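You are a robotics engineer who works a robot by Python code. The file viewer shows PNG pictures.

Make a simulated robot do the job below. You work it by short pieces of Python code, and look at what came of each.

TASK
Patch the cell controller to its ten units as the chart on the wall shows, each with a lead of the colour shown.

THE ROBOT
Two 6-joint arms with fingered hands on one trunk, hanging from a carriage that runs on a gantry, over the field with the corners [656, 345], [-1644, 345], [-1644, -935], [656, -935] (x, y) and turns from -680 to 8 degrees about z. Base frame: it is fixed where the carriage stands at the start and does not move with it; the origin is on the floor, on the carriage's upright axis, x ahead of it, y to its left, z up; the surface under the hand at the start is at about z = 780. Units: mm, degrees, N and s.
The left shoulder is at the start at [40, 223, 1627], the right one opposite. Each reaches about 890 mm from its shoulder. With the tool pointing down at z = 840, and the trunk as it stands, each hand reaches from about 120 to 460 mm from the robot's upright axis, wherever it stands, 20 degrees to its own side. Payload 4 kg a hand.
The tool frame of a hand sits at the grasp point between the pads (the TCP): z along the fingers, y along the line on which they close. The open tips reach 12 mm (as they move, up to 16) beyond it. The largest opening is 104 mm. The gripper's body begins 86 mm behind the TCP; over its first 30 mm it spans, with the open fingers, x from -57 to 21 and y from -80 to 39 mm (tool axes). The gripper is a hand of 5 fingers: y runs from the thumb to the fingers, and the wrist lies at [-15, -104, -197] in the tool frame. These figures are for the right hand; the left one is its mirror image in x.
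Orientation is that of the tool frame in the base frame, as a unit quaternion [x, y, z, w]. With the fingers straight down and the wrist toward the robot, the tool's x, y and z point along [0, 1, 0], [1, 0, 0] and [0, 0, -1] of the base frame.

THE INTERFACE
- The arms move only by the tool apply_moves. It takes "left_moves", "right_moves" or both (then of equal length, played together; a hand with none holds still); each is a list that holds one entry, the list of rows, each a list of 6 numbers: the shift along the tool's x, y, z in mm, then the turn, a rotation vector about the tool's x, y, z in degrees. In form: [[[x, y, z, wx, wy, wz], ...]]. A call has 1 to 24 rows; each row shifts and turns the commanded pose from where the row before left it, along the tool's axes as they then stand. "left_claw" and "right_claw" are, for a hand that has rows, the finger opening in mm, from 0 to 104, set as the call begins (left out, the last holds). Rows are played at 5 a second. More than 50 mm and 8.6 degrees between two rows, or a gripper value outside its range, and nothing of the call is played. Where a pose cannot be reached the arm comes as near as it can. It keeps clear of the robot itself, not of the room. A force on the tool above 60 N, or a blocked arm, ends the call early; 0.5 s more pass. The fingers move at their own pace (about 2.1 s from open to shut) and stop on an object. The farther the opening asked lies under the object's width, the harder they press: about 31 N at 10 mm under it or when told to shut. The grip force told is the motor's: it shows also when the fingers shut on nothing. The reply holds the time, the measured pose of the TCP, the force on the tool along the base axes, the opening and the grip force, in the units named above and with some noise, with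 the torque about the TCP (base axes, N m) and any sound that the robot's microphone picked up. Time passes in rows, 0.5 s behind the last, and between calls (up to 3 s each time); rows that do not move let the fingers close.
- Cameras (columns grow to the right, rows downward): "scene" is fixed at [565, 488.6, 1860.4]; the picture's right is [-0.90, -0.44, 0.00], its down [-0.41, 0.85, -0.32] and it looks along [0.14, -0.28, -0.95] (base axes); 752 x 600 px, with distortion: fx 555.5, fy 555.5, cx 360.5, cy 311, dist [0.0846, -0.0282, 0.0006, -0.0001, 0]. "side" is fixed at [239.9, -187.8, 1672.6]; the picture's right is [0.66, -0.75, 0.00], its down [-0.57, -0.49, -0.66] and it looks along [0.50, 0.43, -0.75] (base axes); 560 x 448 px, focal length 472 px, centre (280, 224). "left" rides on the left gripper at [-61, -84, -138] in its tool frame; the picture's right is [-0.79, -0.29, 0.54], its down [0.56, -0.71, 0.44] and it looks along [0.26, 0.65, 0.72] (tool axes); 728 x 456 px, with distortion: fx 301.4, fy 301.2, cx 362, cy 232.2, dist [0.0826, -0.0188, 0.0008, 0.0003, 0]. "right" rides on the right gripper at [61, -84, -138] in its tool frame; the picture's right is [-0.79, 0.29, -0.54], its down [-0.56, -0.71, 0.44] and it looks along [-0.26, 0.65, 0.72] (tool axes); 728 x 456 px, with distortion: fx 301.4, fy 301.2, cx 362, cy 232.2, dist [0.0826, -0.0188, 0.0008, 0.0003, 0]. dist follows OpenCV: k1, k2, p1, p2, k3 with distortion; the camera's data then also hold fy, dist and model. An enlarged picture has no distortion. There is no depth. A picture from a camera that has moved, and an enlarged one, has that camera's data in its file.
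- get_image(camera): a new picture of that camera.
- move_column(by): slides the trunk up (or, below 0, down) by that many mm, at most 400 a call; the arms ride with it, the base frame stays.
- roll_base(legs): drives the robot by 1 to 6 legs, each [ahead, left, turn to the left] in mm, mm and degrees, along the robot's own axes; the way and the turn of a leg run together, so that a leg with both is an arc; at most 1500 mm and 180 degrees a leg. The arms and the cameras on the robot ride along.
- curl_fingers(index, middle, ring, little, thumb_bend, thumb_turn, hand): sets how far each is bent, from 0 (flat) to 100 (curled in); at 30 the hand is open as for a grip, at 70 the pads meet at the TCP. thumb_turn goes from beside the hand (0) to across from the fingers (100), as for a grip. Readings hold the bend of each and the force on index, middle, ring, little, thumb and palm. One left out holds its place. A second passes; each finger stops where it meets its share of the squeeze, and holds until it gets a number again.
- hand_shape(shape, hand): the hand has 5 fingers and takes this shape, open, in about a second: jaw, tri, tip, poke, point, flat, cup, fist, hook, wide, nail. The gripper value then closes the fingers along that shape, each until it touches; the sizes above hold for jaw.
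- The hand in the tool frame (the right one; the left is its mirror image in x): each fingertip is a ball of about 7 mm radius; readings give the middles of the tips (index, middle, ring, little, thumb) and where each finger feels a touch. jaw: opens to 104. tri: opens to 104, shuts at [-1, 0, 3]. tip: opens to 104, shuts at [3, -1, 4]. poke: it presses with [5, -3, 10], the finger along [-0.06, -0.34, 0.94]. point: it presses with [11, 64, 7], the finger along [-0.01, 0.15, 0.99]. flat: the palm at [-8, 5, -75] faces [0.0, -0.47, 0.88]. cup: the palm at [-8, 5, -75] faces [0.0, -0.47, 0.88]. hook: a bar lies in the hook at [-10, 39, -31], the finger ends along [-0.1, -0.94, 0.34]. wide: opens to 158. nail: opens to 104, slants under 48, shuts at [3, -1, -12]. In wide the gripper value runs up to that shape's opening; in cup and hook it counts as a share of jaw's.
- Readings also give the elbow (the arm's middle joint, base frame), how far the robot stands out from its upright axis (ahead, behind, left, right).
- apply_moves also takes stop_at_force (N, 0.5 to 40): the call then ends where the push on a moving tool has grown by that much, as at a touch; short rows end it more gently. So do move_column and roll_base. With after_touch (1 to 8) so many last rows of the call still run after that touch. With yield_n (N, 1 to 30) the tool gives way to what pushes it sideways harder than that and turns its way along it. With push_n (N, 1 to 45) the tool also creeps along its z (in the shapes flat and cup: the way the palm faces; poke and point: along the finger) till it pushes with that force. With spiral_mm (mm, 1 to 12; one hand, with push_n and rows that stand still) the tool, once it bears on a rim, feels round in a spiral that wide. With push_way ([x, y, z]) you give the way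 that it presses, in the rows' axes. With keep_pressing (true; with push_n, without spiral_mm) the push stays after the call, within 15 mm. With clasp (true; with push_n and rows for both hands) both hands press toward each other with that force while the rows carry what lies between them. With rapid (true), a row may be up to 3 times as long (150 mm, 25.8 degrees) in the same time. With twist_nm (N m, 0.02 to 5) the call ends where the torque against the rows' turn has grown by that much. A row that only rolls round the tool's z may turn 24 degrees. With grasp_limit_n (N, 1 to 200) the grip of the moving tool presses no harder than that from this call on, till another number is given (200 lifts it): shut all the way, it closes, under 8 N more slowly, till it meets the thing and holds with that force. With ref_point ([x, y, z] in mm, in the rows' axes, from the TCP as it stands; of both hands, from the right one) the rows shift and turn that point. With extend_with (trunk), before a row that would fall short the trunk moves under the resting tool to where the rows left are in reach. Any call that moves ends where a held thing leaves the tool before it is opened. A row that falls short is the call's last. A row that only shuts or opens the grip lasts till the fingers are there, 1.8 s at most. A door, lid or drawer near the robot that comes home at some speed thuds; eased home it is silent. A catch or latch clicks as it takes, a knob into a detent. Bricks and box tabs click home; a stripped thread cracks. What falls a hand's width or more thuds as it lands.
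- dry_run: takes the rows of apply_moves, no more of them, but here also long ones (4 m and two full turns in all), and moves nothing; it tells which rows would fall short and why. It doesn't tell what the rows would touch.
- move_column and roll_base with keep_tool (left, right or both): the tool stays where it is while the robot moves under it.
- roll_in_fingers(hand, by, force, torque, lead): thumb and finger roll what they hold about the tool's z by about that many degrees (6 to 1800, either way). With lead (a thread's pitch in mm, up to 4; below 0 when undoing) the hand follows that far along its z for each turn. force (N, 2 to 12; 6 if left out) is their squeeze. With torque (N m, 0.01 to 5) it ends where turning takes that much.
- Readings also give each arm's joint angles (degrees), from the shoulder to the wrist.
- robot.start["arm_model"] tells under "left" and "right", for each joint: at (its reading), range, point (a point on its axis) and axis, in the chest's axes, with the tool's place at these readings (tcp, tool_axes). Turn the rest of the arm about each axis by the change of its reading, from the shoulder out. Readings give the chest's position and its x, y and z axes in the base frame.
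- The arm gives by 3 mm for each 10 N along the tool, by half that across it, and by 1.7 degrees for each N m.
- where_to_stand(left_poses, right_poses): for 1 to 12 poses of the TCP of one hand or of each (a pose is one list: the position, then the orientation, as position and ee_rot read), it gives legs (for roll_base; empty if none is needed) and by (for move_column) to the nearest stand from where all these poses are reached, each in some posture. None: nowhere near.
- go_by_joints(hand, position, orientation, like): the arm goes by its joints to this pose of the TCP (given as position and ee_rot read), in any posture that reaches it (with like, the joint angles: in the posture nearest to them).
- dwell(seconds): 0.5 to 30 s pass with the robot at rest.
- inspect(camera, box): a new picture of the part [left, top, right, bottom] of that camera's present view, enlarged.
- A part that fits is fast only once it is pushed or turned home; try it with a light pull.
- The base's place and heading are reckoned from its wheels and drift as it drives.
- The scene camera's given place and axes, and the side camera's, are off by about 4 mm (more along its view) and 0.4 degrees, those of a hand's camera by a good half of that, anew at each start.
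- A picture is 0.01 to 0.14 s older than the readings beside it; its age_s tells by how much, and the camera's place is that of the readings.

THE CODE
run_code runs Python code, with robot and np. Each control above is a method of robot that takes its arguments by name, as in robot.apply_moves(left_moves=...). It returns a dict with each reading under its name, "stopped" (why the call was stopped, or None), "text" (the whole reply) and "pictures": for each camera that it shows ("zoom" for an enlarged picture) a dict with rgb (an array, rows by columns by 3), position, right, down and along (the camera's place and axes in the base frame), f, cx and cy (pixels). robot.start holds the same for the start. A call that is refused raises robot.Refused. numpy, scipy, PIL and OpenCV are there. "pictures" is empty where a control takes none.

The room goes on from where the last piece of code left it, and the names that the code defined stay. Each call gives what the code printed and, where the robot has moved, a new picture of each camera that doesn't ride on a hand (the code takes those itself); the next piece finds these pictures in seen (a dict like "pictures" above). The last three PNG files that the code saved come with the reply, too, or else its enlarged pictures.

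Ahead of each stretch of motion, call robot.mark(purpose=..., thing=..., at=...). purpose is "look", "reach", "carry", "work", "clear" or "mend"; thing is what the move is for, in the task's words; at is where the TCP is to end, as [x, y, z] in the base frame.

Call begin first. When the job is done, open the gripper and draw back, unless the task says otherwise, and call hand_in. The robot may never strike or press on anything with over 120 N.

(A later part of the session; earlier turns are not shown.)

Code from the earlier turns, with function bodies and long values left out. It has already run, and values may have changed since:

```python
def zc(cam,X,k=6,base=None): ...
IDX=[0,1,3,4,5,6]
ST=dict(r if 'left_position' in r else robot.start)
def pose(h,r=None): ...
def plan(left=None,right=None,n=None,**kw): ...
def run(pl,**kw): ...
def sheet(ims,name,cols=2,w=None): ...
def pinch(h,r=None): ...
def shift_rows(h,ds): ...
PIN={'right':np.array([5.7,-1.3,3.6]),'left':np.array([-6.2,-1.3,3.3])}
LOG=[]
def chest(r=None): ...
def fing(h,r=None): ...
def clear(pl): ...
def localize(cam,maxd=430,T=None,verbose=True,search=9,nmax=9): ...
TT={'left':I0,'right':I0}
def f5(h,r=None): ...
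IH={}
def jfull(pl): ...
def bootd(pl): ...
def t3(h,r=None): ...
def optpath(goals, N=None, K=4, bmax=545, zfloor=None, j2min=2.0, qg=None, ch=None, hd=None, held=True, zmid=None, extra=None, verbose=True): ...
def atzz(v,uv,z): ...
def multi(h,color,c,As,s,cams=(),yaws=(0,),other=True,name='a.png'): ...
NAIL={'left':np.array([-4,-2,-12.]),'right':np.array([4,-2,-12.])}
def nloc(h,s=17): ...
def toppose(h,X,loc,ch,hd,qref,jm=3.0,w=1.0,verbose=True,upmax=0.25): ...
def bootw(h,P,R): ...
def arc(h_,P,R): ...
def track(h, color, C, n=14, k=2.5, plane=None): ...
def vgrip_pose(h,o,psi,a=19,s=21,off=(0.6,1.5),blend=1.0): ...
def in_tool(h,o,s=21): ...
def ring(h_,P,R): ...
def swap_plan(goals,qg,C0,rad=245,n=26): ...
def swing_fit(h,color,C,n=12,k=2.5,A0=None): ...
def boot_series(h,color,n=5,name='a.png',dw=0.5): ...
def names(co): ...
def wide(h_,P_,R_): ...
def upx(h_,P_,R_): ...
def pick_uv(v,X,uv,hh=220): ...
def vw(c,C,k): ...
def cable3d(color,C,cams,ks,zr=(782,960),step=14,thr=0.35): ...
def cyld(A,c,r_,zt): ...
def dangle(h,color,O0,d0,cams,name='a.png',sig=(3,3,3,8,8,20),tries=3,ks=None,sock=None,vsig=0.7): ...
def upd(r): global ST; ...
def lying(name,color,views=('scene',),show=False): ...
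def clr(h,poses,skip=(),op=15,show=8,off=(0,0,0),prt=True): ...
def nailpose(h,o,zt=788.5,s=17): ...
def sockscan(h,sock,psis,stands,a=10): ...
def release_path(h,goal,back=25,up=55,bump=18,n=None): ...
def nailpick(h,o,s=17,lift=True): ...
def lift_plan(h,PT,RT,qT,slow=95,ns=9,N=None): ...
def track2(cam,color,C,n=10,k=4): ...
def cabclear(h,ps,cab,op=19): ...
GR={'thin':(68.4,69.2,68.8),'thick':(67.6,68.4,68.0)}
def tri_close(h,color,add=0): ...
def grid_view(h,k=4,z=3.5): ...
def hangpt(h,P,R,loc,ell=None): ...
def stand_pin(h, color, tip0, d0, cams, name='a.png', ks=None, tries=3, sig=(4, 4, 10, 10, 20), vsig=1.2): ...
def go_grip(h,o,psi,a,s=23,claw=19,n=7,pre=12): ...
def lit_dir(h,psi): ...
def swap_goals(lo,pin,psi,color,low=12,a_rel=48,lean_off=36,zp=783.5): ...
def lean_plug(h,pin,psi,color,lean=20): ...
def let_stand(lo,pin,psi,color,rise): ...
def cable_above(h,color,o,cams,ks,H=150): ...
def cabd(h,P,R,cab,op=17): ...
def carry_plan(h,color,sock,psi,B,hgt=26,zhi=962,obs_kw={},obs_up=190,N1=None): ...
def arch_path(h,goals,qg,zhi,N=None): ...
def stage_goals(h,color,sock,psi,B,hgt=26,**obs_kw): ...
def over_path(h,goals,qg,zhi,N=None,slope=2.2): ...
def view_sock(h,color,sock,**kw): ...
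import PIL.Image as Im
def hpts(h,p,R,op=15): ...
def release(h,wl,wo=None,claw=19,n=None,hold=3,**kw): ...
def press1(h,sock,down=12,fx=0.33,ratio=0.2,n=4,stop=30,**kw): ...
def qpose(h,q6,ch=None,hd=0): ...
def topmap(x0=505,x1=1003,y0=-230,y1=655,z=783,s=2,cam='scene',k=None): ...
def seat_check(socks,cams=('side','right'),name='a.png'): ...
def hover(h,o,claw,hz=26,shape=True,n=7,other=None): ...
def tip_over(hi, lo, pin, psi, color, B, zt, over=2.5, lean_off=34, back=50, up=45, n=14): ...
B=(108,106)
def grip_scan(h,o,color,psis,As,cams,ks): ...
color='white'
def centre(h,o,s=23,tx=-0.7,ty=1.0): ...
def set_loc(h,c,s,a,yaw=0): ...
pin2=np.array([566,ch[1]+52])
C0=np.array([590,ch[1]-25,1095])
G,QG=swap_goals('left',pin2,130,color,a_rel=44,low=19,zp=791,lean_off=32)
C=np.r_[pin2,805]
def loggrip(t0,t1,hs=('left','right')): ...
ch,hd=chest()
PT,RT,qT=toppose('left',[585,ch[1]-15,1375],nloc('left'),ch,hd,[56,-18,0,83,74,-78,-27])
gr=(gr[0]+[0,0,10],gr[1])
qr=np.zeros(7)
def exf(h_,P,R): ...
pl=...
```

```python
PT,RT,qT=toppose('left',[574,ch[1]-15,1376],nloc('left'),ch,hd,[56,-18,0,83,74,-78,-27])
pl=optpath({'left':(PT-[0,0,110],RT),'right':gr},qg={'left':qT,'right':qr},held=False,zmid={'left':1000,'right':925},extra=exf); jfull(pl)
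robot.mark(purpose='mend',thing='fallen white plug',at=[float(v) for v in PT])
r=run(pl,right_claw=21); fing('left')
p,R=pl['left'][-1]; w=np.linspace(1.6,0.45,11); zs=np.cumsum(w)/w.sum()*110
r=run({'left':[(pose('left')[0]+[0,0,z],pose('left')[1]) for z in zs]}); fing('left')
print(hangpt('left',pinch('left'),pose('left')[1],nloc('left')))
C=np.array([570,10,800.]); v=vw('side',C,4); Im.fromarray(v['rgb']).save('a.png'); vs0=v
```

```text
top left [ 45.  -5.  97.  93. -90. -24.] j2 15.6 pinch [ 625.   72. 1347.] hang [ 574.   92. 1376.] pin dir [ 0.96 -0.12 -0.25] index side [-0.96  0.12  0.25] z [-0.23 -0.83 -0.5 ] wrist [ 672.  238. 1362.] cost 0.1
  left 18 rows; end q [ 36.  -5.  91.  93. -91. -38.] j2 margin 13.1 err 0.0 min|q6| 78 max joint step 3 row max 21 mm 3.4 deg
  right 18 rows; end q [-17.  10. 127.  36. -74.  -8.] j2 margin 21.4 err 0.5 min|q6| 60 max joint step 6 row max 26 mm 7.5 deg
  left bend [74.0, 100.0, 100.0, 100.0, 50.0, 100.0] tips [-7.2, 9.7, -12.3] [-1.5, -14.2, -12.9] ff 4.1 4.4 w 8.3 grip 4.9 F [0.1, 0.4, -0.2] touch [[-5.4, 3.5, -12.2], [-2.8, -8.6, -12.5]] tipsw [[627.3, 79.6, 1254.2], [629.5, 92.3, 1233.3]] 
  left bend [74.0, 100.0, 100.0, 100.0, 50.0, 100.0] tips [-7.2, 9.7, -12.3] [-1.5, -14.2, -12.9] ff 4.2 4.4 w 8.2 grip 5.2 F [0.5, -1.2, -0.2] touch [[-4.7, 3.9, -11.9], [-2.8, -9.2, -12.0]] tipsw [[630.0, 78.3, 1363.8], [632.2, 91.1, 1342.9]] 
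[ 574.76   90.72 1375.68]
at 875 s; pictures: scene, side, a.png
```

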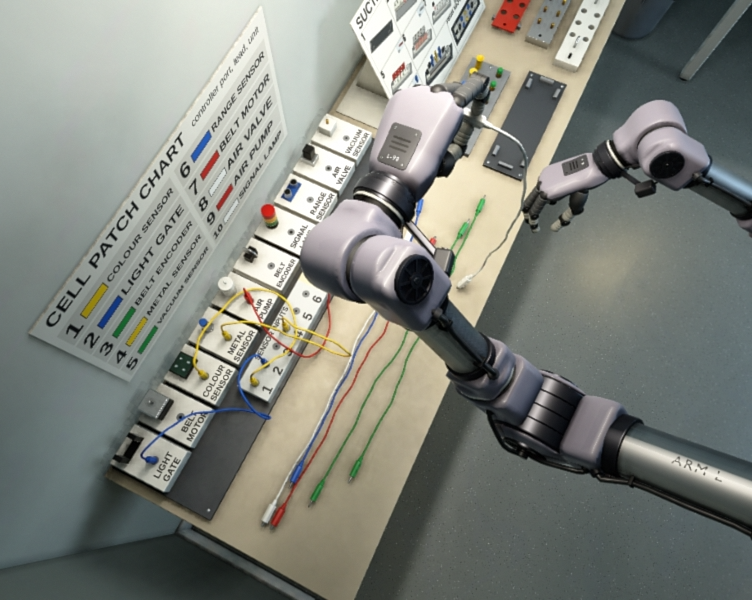

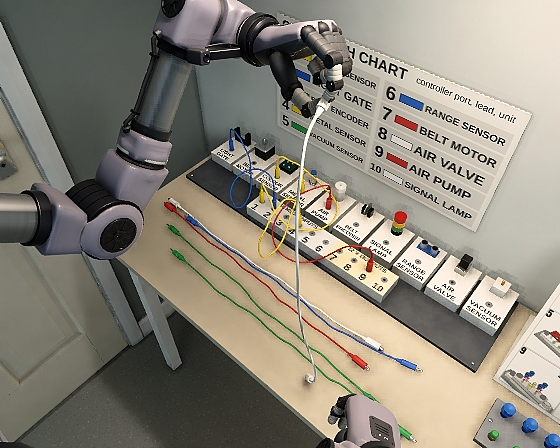

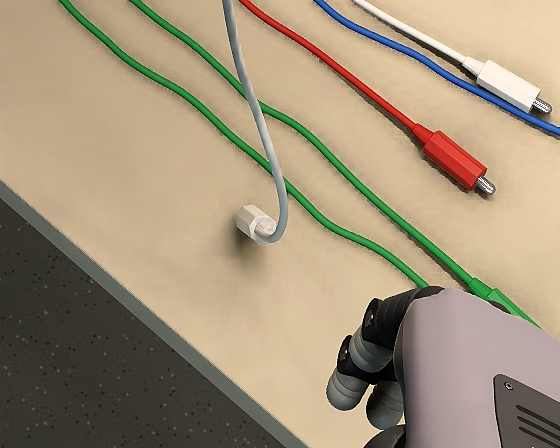

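```python
t0=atzz(vs0,np.array([241,213.]),783); print(t0)
o=stand_pin('right','white',t0[:2],(0.3,0.4,-0.8),('side','scene'),sig=(5,5,15,15,20),tries=6)
cab=cable_above('right','white',o,('side','scene','right'),(3,3,2))
```

```text
[567.79  31.04 783.  ]
white pin at [568.8  29.5 780.4] dir [ 0.2   0.48 -0.85] tilt 32 sd [0.2 0.3 0.5 1. ] [(41, 48), (55, 65)] shift [ 0.1  0.7 -0.3]
   in tool: at tips level [ 7.9 70.2] s 169.0 a -4 yaw 20
cable [[559, 6, 823], [537, -47, 1077]]
at 876 s; pictures: a.png
```

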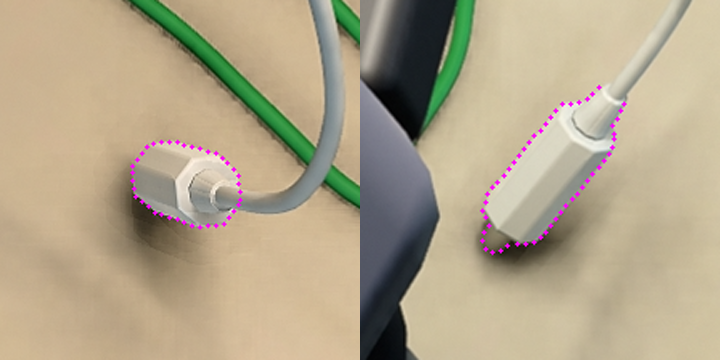

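```python
pin=o['tip'][:2].copy()
pl,oo=tip_over('left','right',pin,118,'white',B,1387.5,over=0.5,n=12)
r=run(pl); fing('left')
TT['right']=localize('right',T=TT['right']) or TT['right']
o=stand_pin('right','white',pin,oo['A'][:,0],('right','side','scene'),sig=(6,6,15,15,20),tries=5)
grip_scan('right',o,'white',(105,115,125),(6,10,14),('side','right','scene'),(3,2,3))
C=np.r_[pin,830]; sheet(o['ov']+[vw('side',C,4)['rgb']],'a.png',4)
```

```text
left 12 rows; end q [ 48. -19.  90.  79. -89. -28.] j2 margin 1.8 err 0.0 min|q6| 89 max joint step 1 row max 9 mm 0.0 deg
  right 12 rows; end q [ 10.   3.  82.  44. -70. -25.] j2 margin 14.0 err 0.0 min|q6| 70 max joint step 5 row max 16 mm 1.1 deg
   right clear: >10
  taker at grip [  6  -5  83  37 -66 -27] e0 j7
  hand to cable [143, 131, 119, 106, 94, 83, 73, 65, 58, 51, 47, 44]
  left bend [75.0, 100.0, 100.0, 100.0, 50.0, 100.0] tips [-6.5, 8.3, -13.6] [-0.8, -14.9, -12.0] ff 4.3 4.5 w 8.8 grip 5.3 F [0.3, 0.3, -0.3] touch [[-5.0, 3.8, -13.0], [-1.9, -9.5, -13.2]] tipsw [[640.0, -9.8, 1374.0], [641.8, 0.7, 1352.6]] 
right 18 marks, residual med 0.20 max 0.31 panel-odom at pinch [-1.22  1.43  0.62] rot [0.04 0.23 0.03]
white pin at [568.6  30.5 780.7] dir [ 0.08  0.49 -0.87] tilt 30 sd [0.1 0.3 0.3 0.3] [(58, 68), (40, 46), (60, 66)] shift [ 0.4  0.9  0.6  0.9 -1.4]
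   in tool: at tips level [ 44.6 -23.8] s 77.8 a 3 yaw 16
cable [[564, 6, 824], [555, -47, 1079]]
105  | a6 iMCP 10 palm(31,12) j8 e0 table/ttip 21 | a10 iMCP 14 palm(38,12) j10 e0 table/ttip 21 | a14 tIP 17 palm(46,12) j12 e0 table/ttip 22
115  | a6 iMCP 7 palm(30,15) j11 e0 table/ttip 19 | a10 iMCP 11 palm(36,16) j13 e0 table/ttip 20 | a14 iMCP 15 palm(44,16) j15 e0 table/ttip 20
125  | a6 iMCP 4 palm(27,19) j13 e0 table/ttip 18 | a10 iMCP 8 palm(34,19) j15 e0 table/ttip 18 | a14 iMCP 13 palm(41,20) j16 e0 table/ttip 18
at 880 s; pictures: scene, side
```

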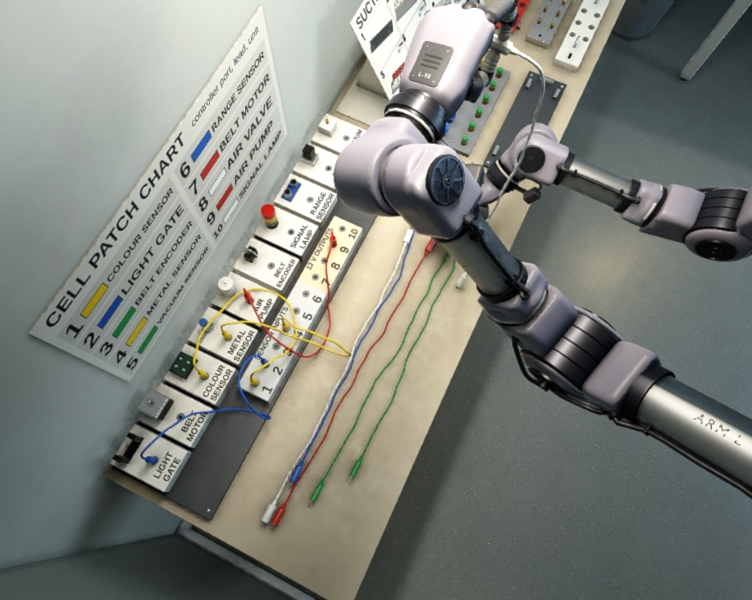

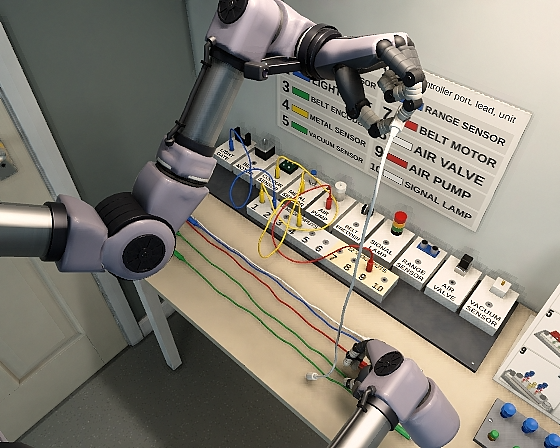

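```python
Y,_=cable3d('white',np.r_[pin+[0,-30],880],('side','scene','right'),(4,4,2),zr=(820,1050),step=20,thr=0.9); Y=Y[(np.abs(Y[:,0]-570)<50)&(Y[:,1]<30)]; print(Y[np.argsort(Y[:,2])].round(0).astype(int).tolist())
def go_grip(h,o,psi,a,s=20,claw=19,n=7,pre=12,off=(0.6,1.5)):
    P,R,u=vgrip_pose(h,o,psi,a=a,s=s,off=off); d=TT[h][0].T@o['A'][:,0]
    pl=plan(**{h:[(P-u*pre-d*pre*0.9,R),(P,R)]},n=n); jfull(pl); clr(h,pl[h],op=claw*0.5+7,show=12)
    robot.mark(purpose='reach',thing='standing plug of the %s lead'%color,at=[float(v) for v in P])
    r=run(pl,**{h+'_claw':claw},grasp_limit_n=200); f5(h); return r
h='right'; go_grip(h,o,105,9,claw=21)
TT[h]=localize(h,T=TT[h]) or TT[h]
o=stand_pin(h,color,o['tip'][:2],o['A'][:,0],('right','side','scene'),sig=(2,2,6,6,20))
```

```text
[[566, 3, 820, 1], [567, 13, 820, 2], [558, -14, 864, 1], [589, -122, 928, 1], [575, -41, 934, 1], [618, -89, 977, 1], [588, -84, 986, 1], [598, -80, 997, 1], [586, -61, 1022, 1]]
  right 7 rows; end q [ -4.  -3.  88.  52. -45. -26.] j2 margin 9.0 err 0.0 min|q6| 45 max joint step 5 row max 14 mm 4.2 deg
   right clear: >12
  right t 882.2 w 20.4 ff [0.1, 0.0, 0.0, 0.0, 0.0, 0.1] F [0.3, -0.6, -0.2] grip pt [566.2  13.1 807. ] []
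right 6 marks, residual med 0.08 max 0.15 panel-odom at pinch [ 1.23  2.08 -0.56] rot [-0.04  0.14 -0.08]
white pin at [570.2  30.3 781.2] dir [ 0.12  0.49 -0.86] tilt 30 sd [0.4 0.2 0.4 0.2] [(72, 104), (37, 45), (52, 66)] shift [ 0.9 -0.4  1.6  2.1 -0.2]
   in tool: at tips level [-1.3 -1.1] s 20.1 a 9 yaw 0
at 883 s; pictures: scene, side, a.png
```

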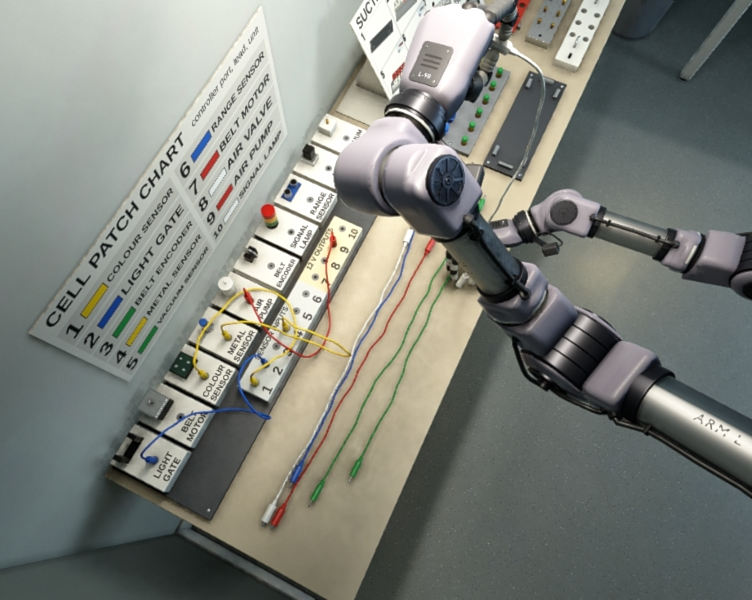

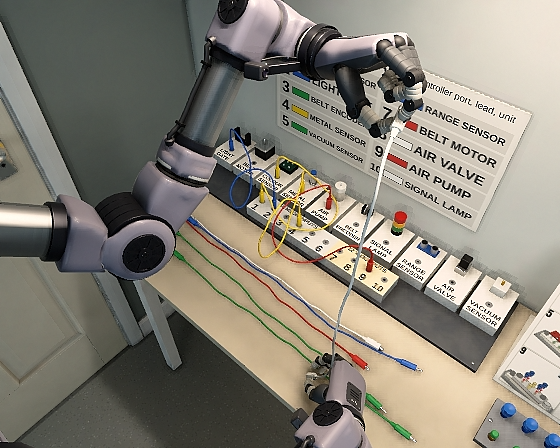

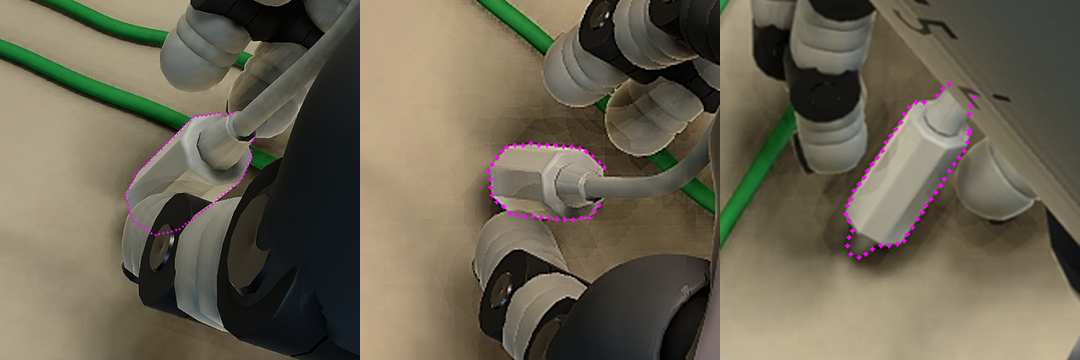

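```python
centre(h,o,s=20,tx=-2.1,ty=1.6)
o=stand_pin(h,color,o['tip'][:2],o['A'][:,0],('right','side','scene'),sig=(2,2,6,6,20))
if abs(o['c'][0]+2.1)<1.2 and abs(o['c'][1]-1.6)<1.8:
    GR['thick']=(68.2,69.3,68.6); tri_close(h,color)
    o2=stand_pin(h,color,o['tip'][:2],o['A'][:,0],('right','side','scene'),sig=(2,2,6,6,20))
```

```text
shift in tool [ 0.8 -2.7  0.1]
white pin at [569.3  30.6 781.2] dir [ 0.14  0.49 -0.86] tilt 30 sd [0.4 0.2 0.4 0.3] [(59, 101), (42, 45), (55, 67)] shift [ 0.9  0.4  1.3  1.5 -0.7]
   in tool: at tips level [-1.6 -0.8] s 18.1 a 9 yaw 1
at 887 s; pictures: scene, side, a.png
```

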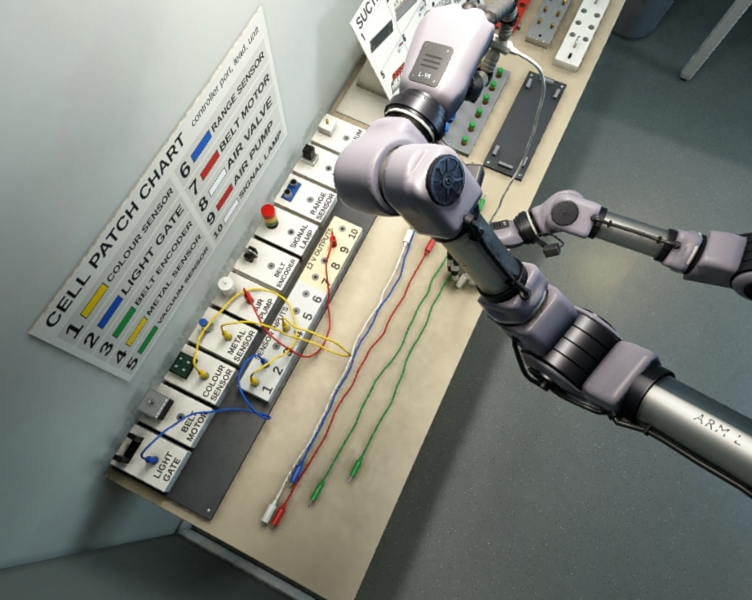

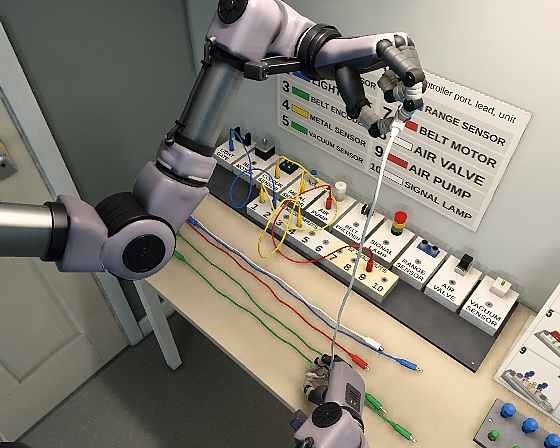

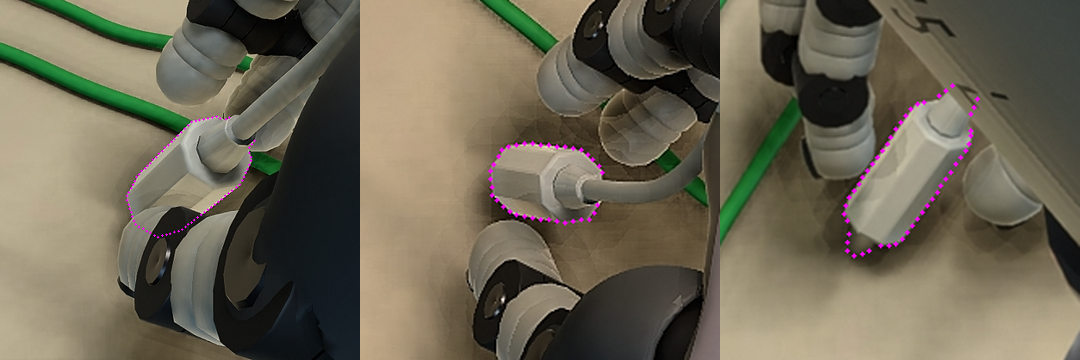

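```python
GR['thick']=(68.2,69.3,68.6); tri_close(h,color)
o2=stand_pin(h,color,o['tip'][:2],o['A'][:,0],('right','side','scene'),sig=(2,2,6,6,20))
```

```text
right t 891.0 w 7.3 ff [3.5, 3.5, 0.1, 0.0, 6.3, 0.0] F [0.4, -0.5, -1.0] grip pt [564.8  14.5 805.3] []
   tips [[6.0, 9.9, 3.9], [-10.3, 8.6, 3.3], [-0.1, -11.0, 3.6]] touch [[3.5, 5.8, 3.8], [-5.8, 6.3, 7.5], [-0.6, -4.9, 2.2]] tq [0.02, -0.03, 0.04]
white pin at [570.7  33.5 781.2] dir [ 0.11  0.54 -0.84] tilt 33 sd [0.4 0.2 0.4 0.4] [(40, 100), (24, 46), (43, 69)] shift [ 0.9  0.3  1.1  2.  -1.1]
   in tool: at tips level [-1.   1.2] s 19.8 a 6 yaw 1
at 891 s; pictures: scene, side, a.png
```

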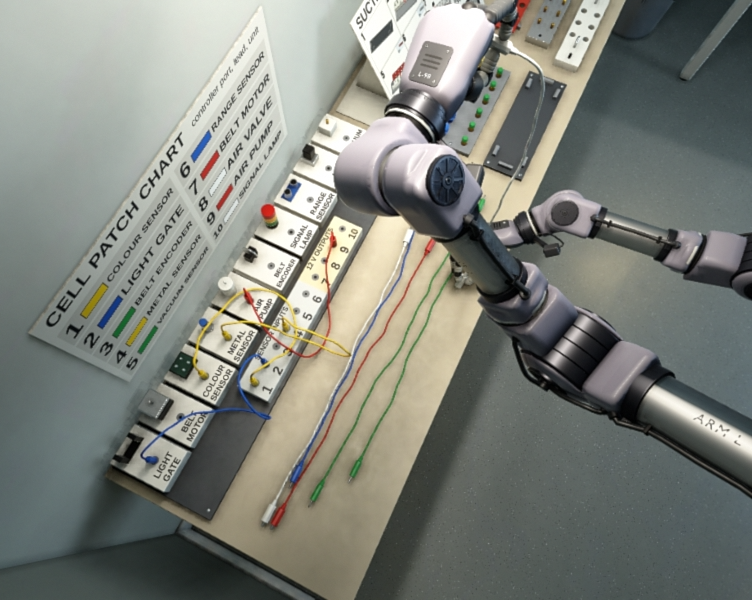

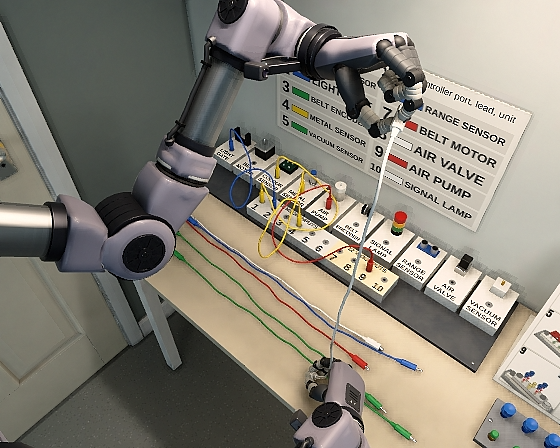

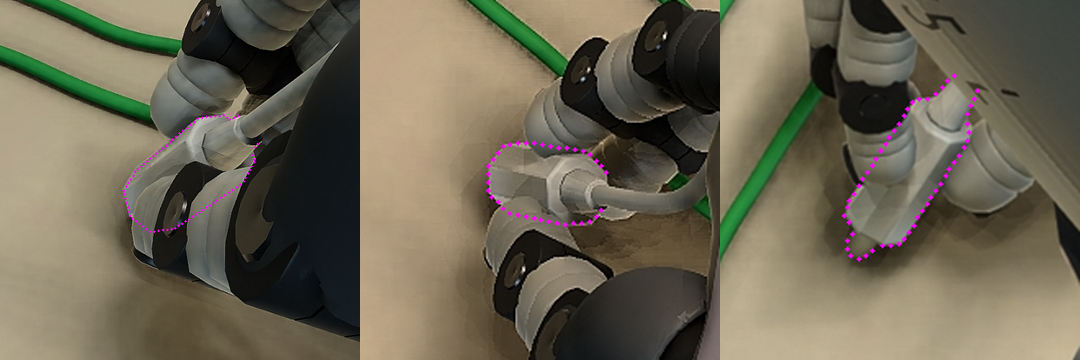

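```python
set_loc('right',(-1.2,1.0),20,7); HOLD={'right'}
ch,hd=chest(); pin2=np.array([566,ch[1]+52])
G,QG=swap_goals('left',pin2,130,color,a_rel=44,low=19,zp=791,lean_off=32); pl=swap_plan(G,QG,C0,rad=245); jfull(pl); bootd(pl); clr('left',pl['left'],op=11); clr('right',pl['right'],op=11)
robot.mark(purpose='carry',thing='white lead: stand the other plug upright',at=[float(v) for v in pl['left'][-1][0]])
r=run({k:v[:16] for k,v in pl.items()}); fing('left'); f5('right'); t3('right')
Im.fromarray(zc('right',pose('right')[0],3)['rgb']).save('a.png')
```

```text
left [ 16  -5  62  53 -74 -37] e0 j7
top right [  40.  -16.   86.  116.  -93. -109.] j2 2.9 pinch [ 591.  230. 1360.] hang [ 587.  183. 1371.] pin dir [0.14 0.96 0.25] index side [-0.61  0.16 -0.78] z [0.04 0.98 0.18] wrist [ 653.   78. 1306.] cost 0.6
  left 30 rows; end q [ 16.  -5.  62.  53. -74. -37.] j2 margin 3.0 err 0.0 min|q6| 74 max joint step 8 row max 32 mm 6.0 deg
  right 30 rows; end q [  40.  -16.   86.  116.  -93. -109.] j2 margin 2.9 err 0.0 min|q6| 47 max joint step 8 row max 39 mm 7.3 deg
  boot to boot [543, 531, 519, 510, 501, 493, 487, 481, 477, 473, 470, 467, 465, 463, 461, 460, 460, 461, 464, 468, 473, 480, 487, 495, 504, 513, 522, 530, 540, 544]
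   left clear: table/lPIP 5 @29
   right clear: >8
  left bend [75.0, 100.0, 100.0, 100.0, 50.0, 100.0] tips [-6.7, 8.9, -12.3] [-0.8, -14.1, -14.2] ff 4.2 4.0 w 8.6 grip 5.0 F [0.2, -0.6, 0.4] touch [[-4.3, 3.3, -11.4], [-2.1, -8.2, -13.2]] tipsw [[576.7, 323.0, 1150.4], [572.3, 346.2, 1146.8]] 
  right t 895.1 w 7.2 ff [3.2, 2.8, 0.1, 0.0, 4.2, 0.0] F [0.3, 0.8, 0.3] grip pt [ 567.6 -130.6 1205.3] []
   tips [[6.1, 9.6, 3.4], [-10.0, 8.5, 3.7], [-0.1, -11.0, 3.6]] touch [[2.9, 6.0, 3.9], [-5.7, 5.3, 5.2], [-0.9, -5.6, 3.1]] tq [0.0, -0.02, -0.04]
at 895 s; pictures: scene, side, a.png
```

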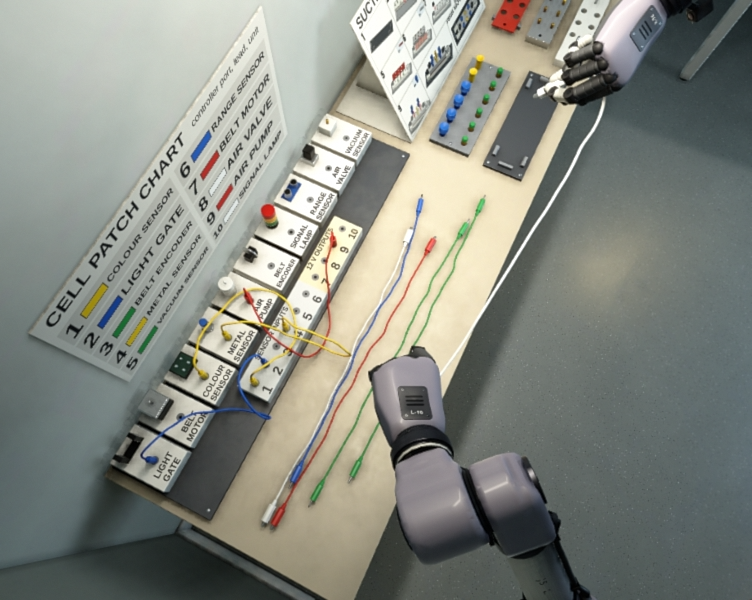

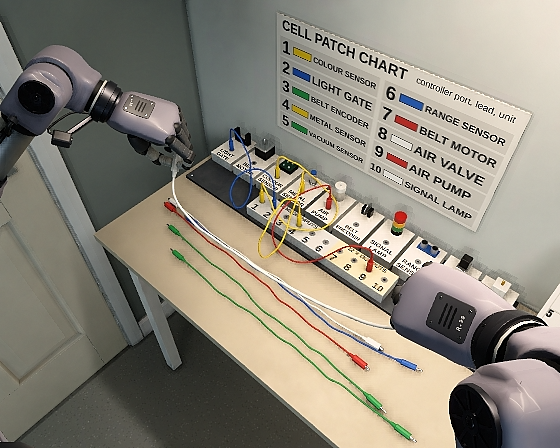

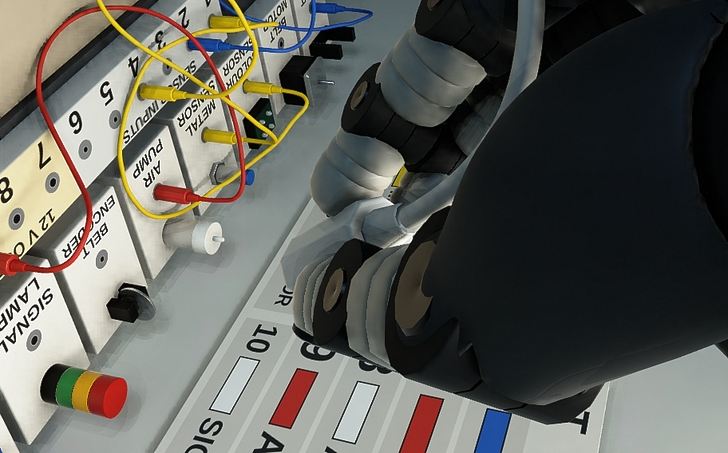

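```python
keep=IH['right']
o=multi('right','white',(-1.2,1.0,3.5),(0,10,20),20,cams=('scene',),yaws=(-10,0,10),other=True)
```

```text
right x [-2.21  1.46 -0.99  8.44  8.01 -3.84  0.88 -0.4   0.48] sd [0.71 0.33 0.19 1.88 0.49 0.62 0.51 0.68 0.69] [(24, 119), (69, 119)] 
   tip [ 586.6  -119.69 1184.73] dir [ 0.67  0.24 -0.7 ] tilt 45.2 in tool: O [-0.9   3.76 21.19] d [-0.03  0.07  1.  ]
   a=2 yaw 4 tips behind front [17.6 16.8 18.6] tips off axis [ 6.4 -9.7  0.2]
at 895 s; pictures: a.png
```

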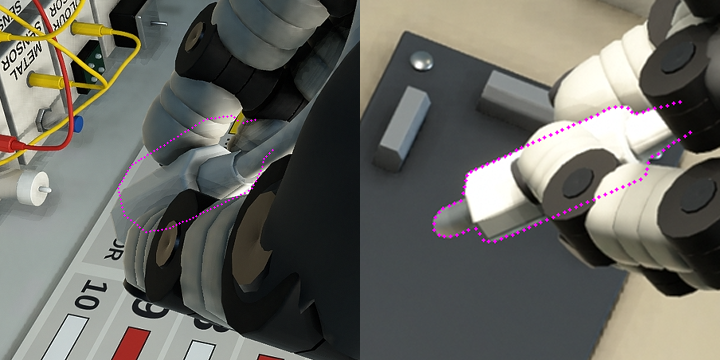

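```python
IH['right']=keep
r=run({k:v[16:] for k,v in pl.items()}); fing('left'); f5('right'); t3('right')
TT['left']=localize('left',T=TT['left']) or TT['left']
C=np.r_[pin2,805]; sheet([vw('left',C,2.5)['rgb'],vw('side',C,5)['rgb'],zc('right',pose('right')[0],3)['rgb'],vw('scene',C,6)['rgb']],'a.png',2)
```

```text
left bend [75.0, 100.0, 100.0, 100.0, 50.0, 100.0] tips [-7.3, 7.3, -12.1] [-0.6, -13.2, -13.4] ff 4.4 4.4 w 5.3 grip 4.6 F [0.4, -0.7, 0.5] touch [[-4.5, 4.3, -11.6], [-0.6, -9.0, -12.2]] tipsw [[557.7, 136.4, 812.9], [545.3, 153.6, 808.8]] 
  right t 898.6 w 7.2 ff [3.3, 2.8, 0.1, 0.0, 4.7, 0.0] F [-0.7, -0.1, -0.9] grip pt [ 596.1  227.1 1366.7] []
   tips [[6.1, 9.6, 3.4], [-10.0, 8.5, 3.7], [-0.1, -11.0, 3.6]] touch [[3.0, 6.3, 3.0], [-5.7, 5.0, 5.7], [0.1, -6.3, 2.3]] tq [0.02, 0.03, -0.01]
left 11 marks, residual med 0.11 max 0.18 panel-odom at pinch [0.74 0.74 0.06] rot [-0.05  0.   -0.03]
at 899 s; pictures: scene, side, a.png
```

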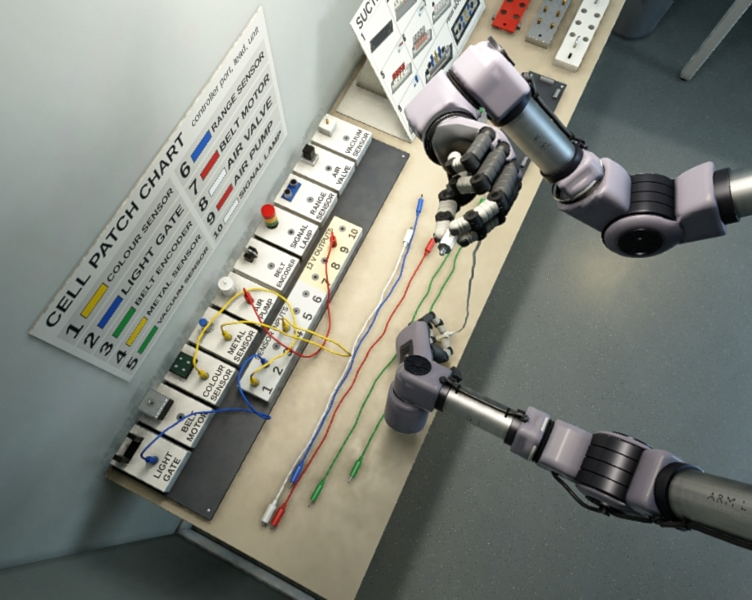

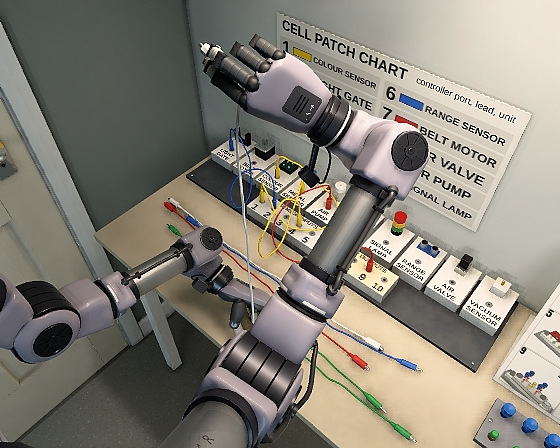

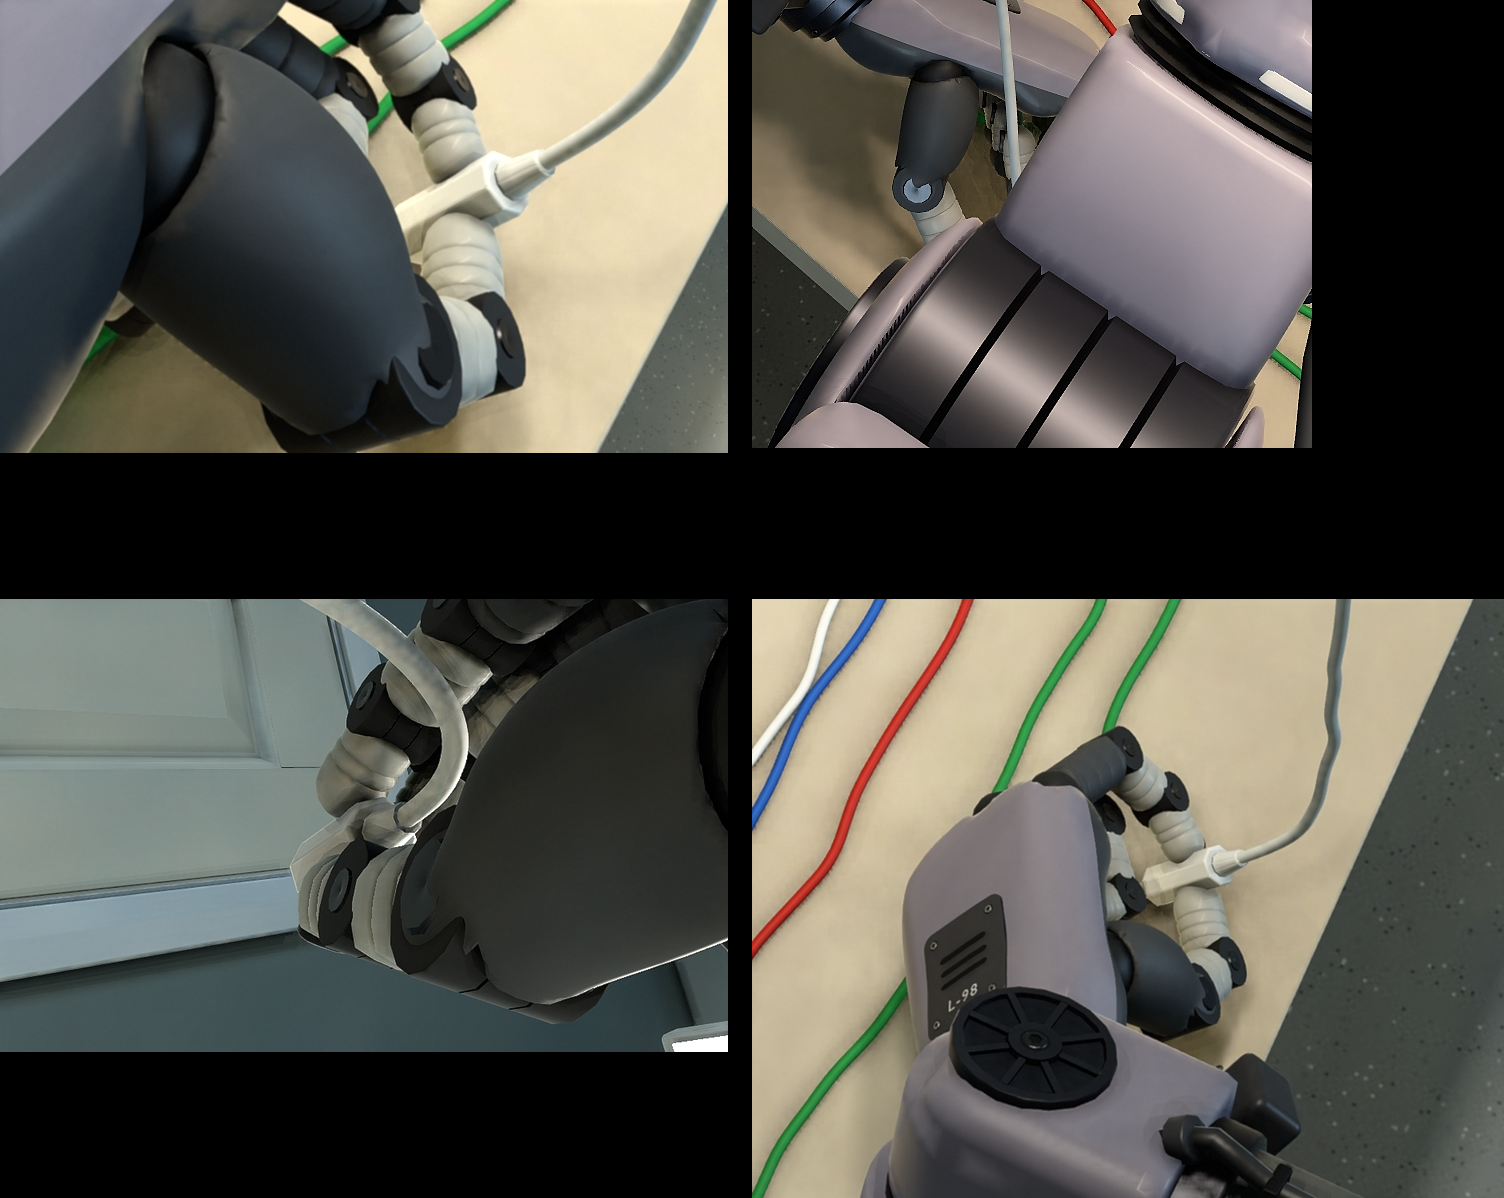

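```python
p,R=pose('left'); Xn=TT['left'][0]@(p+R@NAIL['left'])+TT['left'][1]; lit=lit_dir('left',130); best=None
for ang in (25,45):
    d0=lit*np.sin(np.radians(ang))-np.array([0,0,np.cos(np.radians(ang))]); o=dangle('left','white',Xn+d0*21,d0,('left','scene'),sig=(3,3,3,12,12,20),ks={'left':4}); print(o['tip'])
print(hangpt('right',pinch('right'),pose('right')[1],IH['right']['loc']))
```

```text
white front [560.4 146.2 795.4] dir [ 0.52  0.17 -0.84] tilt 32.9 sd [0.2 0.6 0.8 0.3 0.9] [(87, 155), (38, 58)] shift [0.2 0.6] 
   in tool: at tips level [39.  11.4] s -30.8 a 73 yaw 16
[565.25 147.85 787.43]
white front [560.1 146.1 795.4] dir [ 0.5   0.16 -0.85] tilt 31.5 sd [0.2 0.6 0.8 0.3 0.8] [(66, 151), (38, 57)] shift [0.2 0.5] 
   in tool: at tips level [35.9 10.3] s -27.8 a 71 yaw 16
[564.82 147.58 787.32]
[ 587.55  181.61 1370.59]
at 904 s; pictures: a.png
```

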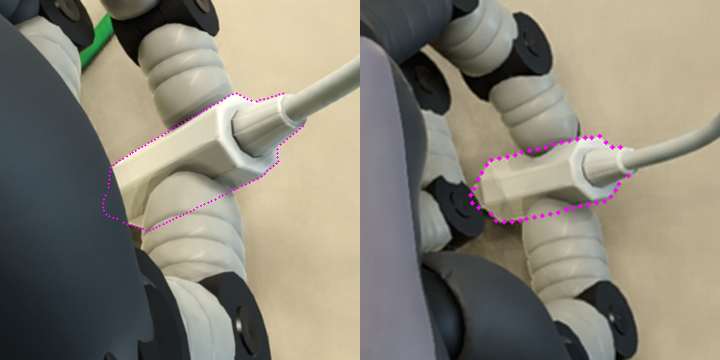

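```python
def let_stand(lo,pin,psi,color,zt,drop=0,over=3.5,back=42,up=38,lean_off=34,psi2=None,n=10):
    hi='right' if lo=='left' else 'left'; psi2=psi2 or psi; oo=lean_plug(lo,pin,psi2,color); P,R,u=vgrip_pose(lo,oo,psi2,a=8,s=21,off=(1.7,1.5)); Pp=P-u*back-oo['A'][:,0]*up
    if drop>0: upd(robot.apply_moves(**{lo+'_moves':shift_rows(lo,[[0,0,-drop/2]]*2)},stop_at_force=3)); fing(lo)
    r=upd(robot.apply_moves(**{lo+'_moves':[[[0]*6]*2],lo+'_claw':30},grasp_limit_n=200))
    H0=hangpt(hi,pinch(hi),pose(hi)[1],IH[hi]['loc']); D=np.r_[np.array(pin)+lit_dir(lo,psi2)[:2]*lean_off,zt]-H0; Ph,Rh=pinch(hi),pose(hi)[1]; p0,R0=pose(lo)
    pl=plan(**{lo:[(pinch(lo)-R0[:,2]*22,R0),(Pp,R)]},n=n); N=len(pl[lo]); t=np.linspace(0,1,N+1)[1:]
    zz=np.interp(t,[0,0.2,0.7,0.8,1],[0,0.1*D[2],D[2]+over,D[2]+over,D[2]]); pl[hi]=[(Ph-Rh@PIN[hi]+[D[0]*a,D[1]*a,z],Rh) for a,z in zip(t,zz)]
    jfull(pl); clr(lo,pl[lo],op=20,show=10); r=run(pl); r=upd(robot.hand_shape(shape='tri',hand=lo)); f5(hi); return oo
pin=o['tip'][:2].copy(); robot.mark(purpose='carry',thing='white lead: stand the other plug upright',at=[float(v) for v in pose('left')[0]-[0,0,4]])
oo=let_stand('left',pin,130,color,1388,drop=4.5,psi2=122)
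h='left'; TT[h]=localize(h,T=TT[h]) or TT[h]
o=stand_pin(h,color,pin,oo['A'][:,0],('left','scene'),sig=(6,6,15,15,20),tries=6)
C=np.r_[pin,825]; sheet(o['ov']+[vw(h,C,2)['rgb'],vw('scene',C,6)['rgb']],'a.png',2)
```

```text
left bend [74.0, 100.0, 100.0, 100.0, 50.0, 100.0] tips [-7.4, 8.0, -11.1] [0.1, -12.7, -12.7] ff 5.9 5.9 w 4.3 grip 5.2 F [0.4, -0.4, 0.5] touch [[-4.5, 3.7, -11.5], [0.1, -7.6, -12.3]] tipsw [[559.6, 136.4, 808.5], [547.6, 154.4, 804.0]] 
  left 10 rows; end q [ 11.  -4.  80.  39. -71. -28.] j2 margin 7.1 err 0.0 min|q6| 71 max joint step 3 row max 13 mm 2.5 deg
  right 10 rows; end q [  40.  -16.   88.  117.  -91. -107.] j2 margin 3.2 err 0.0 min|q6| 91 max joint step 1 row max 4 mm 0.0 deg
   left clear: table/lPIP 7 @0
  right t 909.8 w 7.1 ff [3.5, 3.0, 0.0, 0.1, 5.0, 0.0] F [-0.2, 0.7, -0.4] grip pt [ 590.3  221.6 1384.6] []
left 11 marks, residual med 0.04 max 0.09 panel-odom at pinch [0.19 0.06 1.7 ] rot [ 0.12  0.01 -0.02]
white pin at [589.9 158.4 780.3] dir [ 0.   -0.45 -0.89] tilt 26 sd [0.7 0.5 1.2 1.6] [(14, 74), (12, 41)] shift [-0.  -0.   0.4]
   in tool: at tips level [-16.2   1.9] s 54.7 a 5 yaw 12
at 914 s; pictures: scene, side, a.png
```

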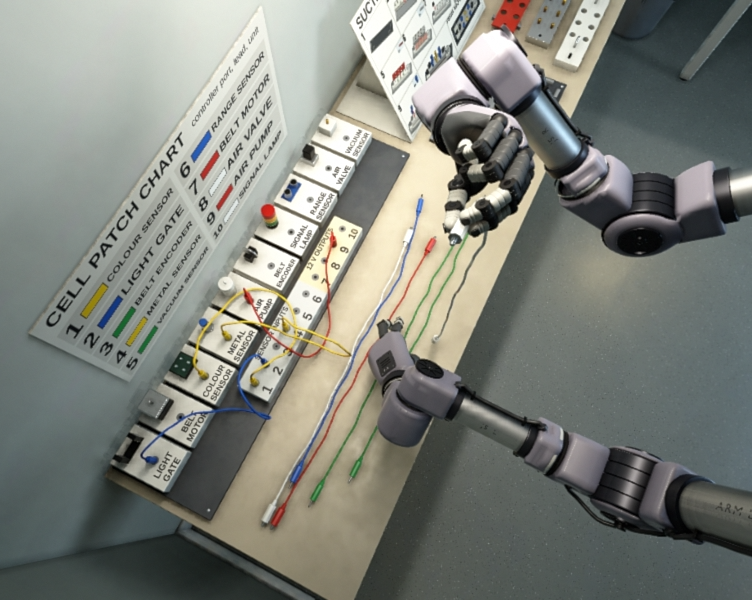

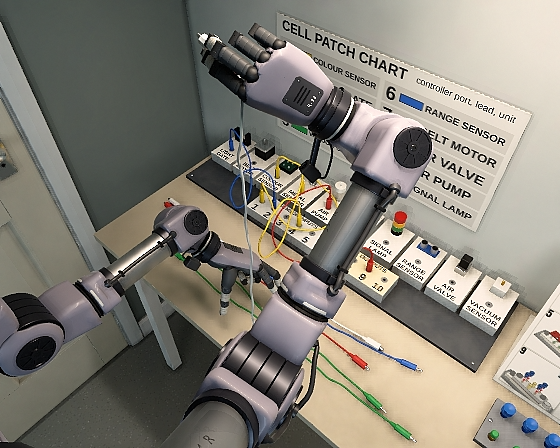

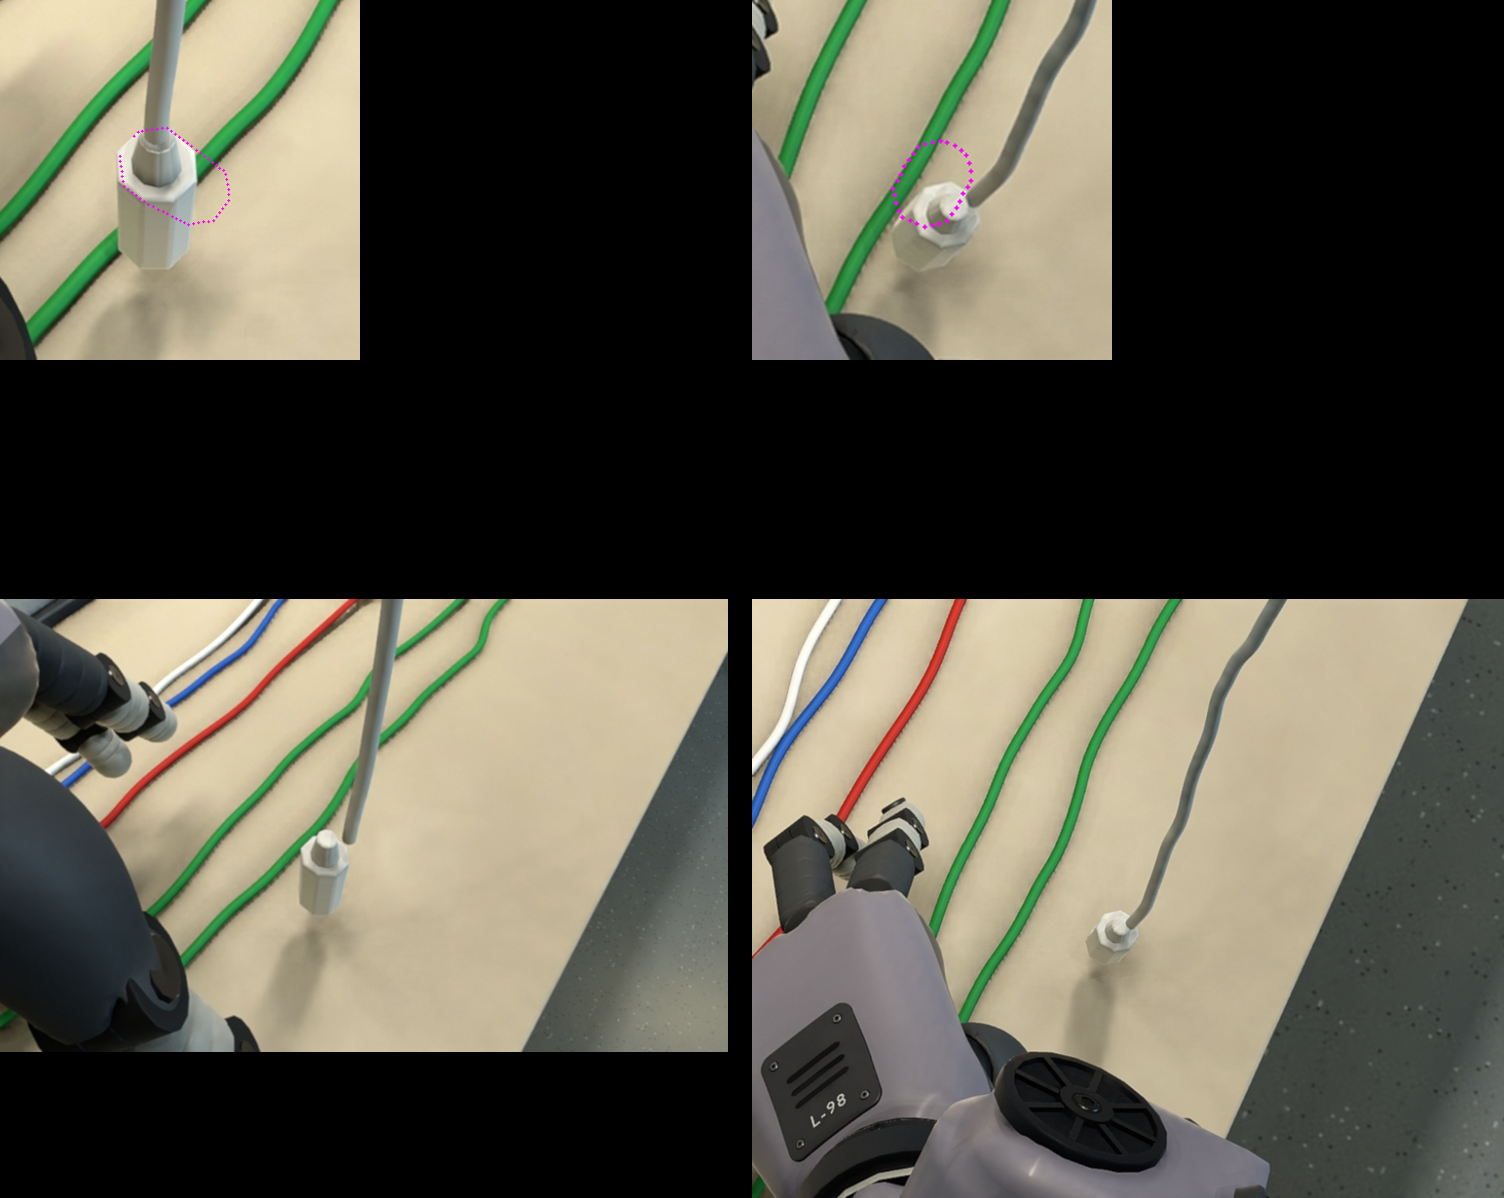

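```python
res=[]
for i in range(4):
    try:
        o=dangle('left','white',(576,168,797) if i==0 else o['O'],(0,0.05,-1),('left','scene'),sig=(7,7,6,12,12,20),tries=5,ks={'left':3.5},vsig=2.5); res.append(o['tip']); print(o['tip'].round(1))
    except Exception as e_: print(e_)
print(ST['time_s'])
```

```text
white front [569.1 162.1 799.3] dir [ 0.05 -0.09 -0.99] tilt 6.2 sd [0.5 1.1 1.8 0.5 1. ] [(75, 88), (28, 42)] shift [0.3 1.1] 
   in tool: at tips level [-49.   -7.4] s 53.8 a 25 yaw 4
[569.6 161.3 789.9]
white front [569.7 162.8 799.2] dir [ 0.05 -0.09 -0.99] tilt 6.1 sd [0.5 1.1 1.9 0.5 1. ] [(73, 87), (29, 42)] shift [0.4 0.8] 
   in tool: at tips level [-48.2  -7.2] s 53.5 a 25 yaw 4
[570.2 161.9 789.8]
white front [569.8 162.7 799.1] dir [ 0.05 -0.09 -0.99] tilt 6.0 sd [0.5 1.1 1.9 0.5 1. ] [(76, 88), (28, 42)] shift [0.5 1. ] 
   in tool: at tips level [-48.3  -7.1] s 53.7 a 25 yaw 4
[570.3 161.9 789.6]
white front [569.8 162.8 799.1] dir [ 0.05 -0.09 -0.99] tilt 6.0 sd [0.5 1.1 1.9 0.5 1. ] [(76, 87), (29, 42)] shift [0.5 0.9] 
   in tool: at tips level [-48.2  -7.2] s 53.7 a 25 yaw 4
[570.3 161.9 789.7]
909.8
at 918 s; pictures: a.png
```

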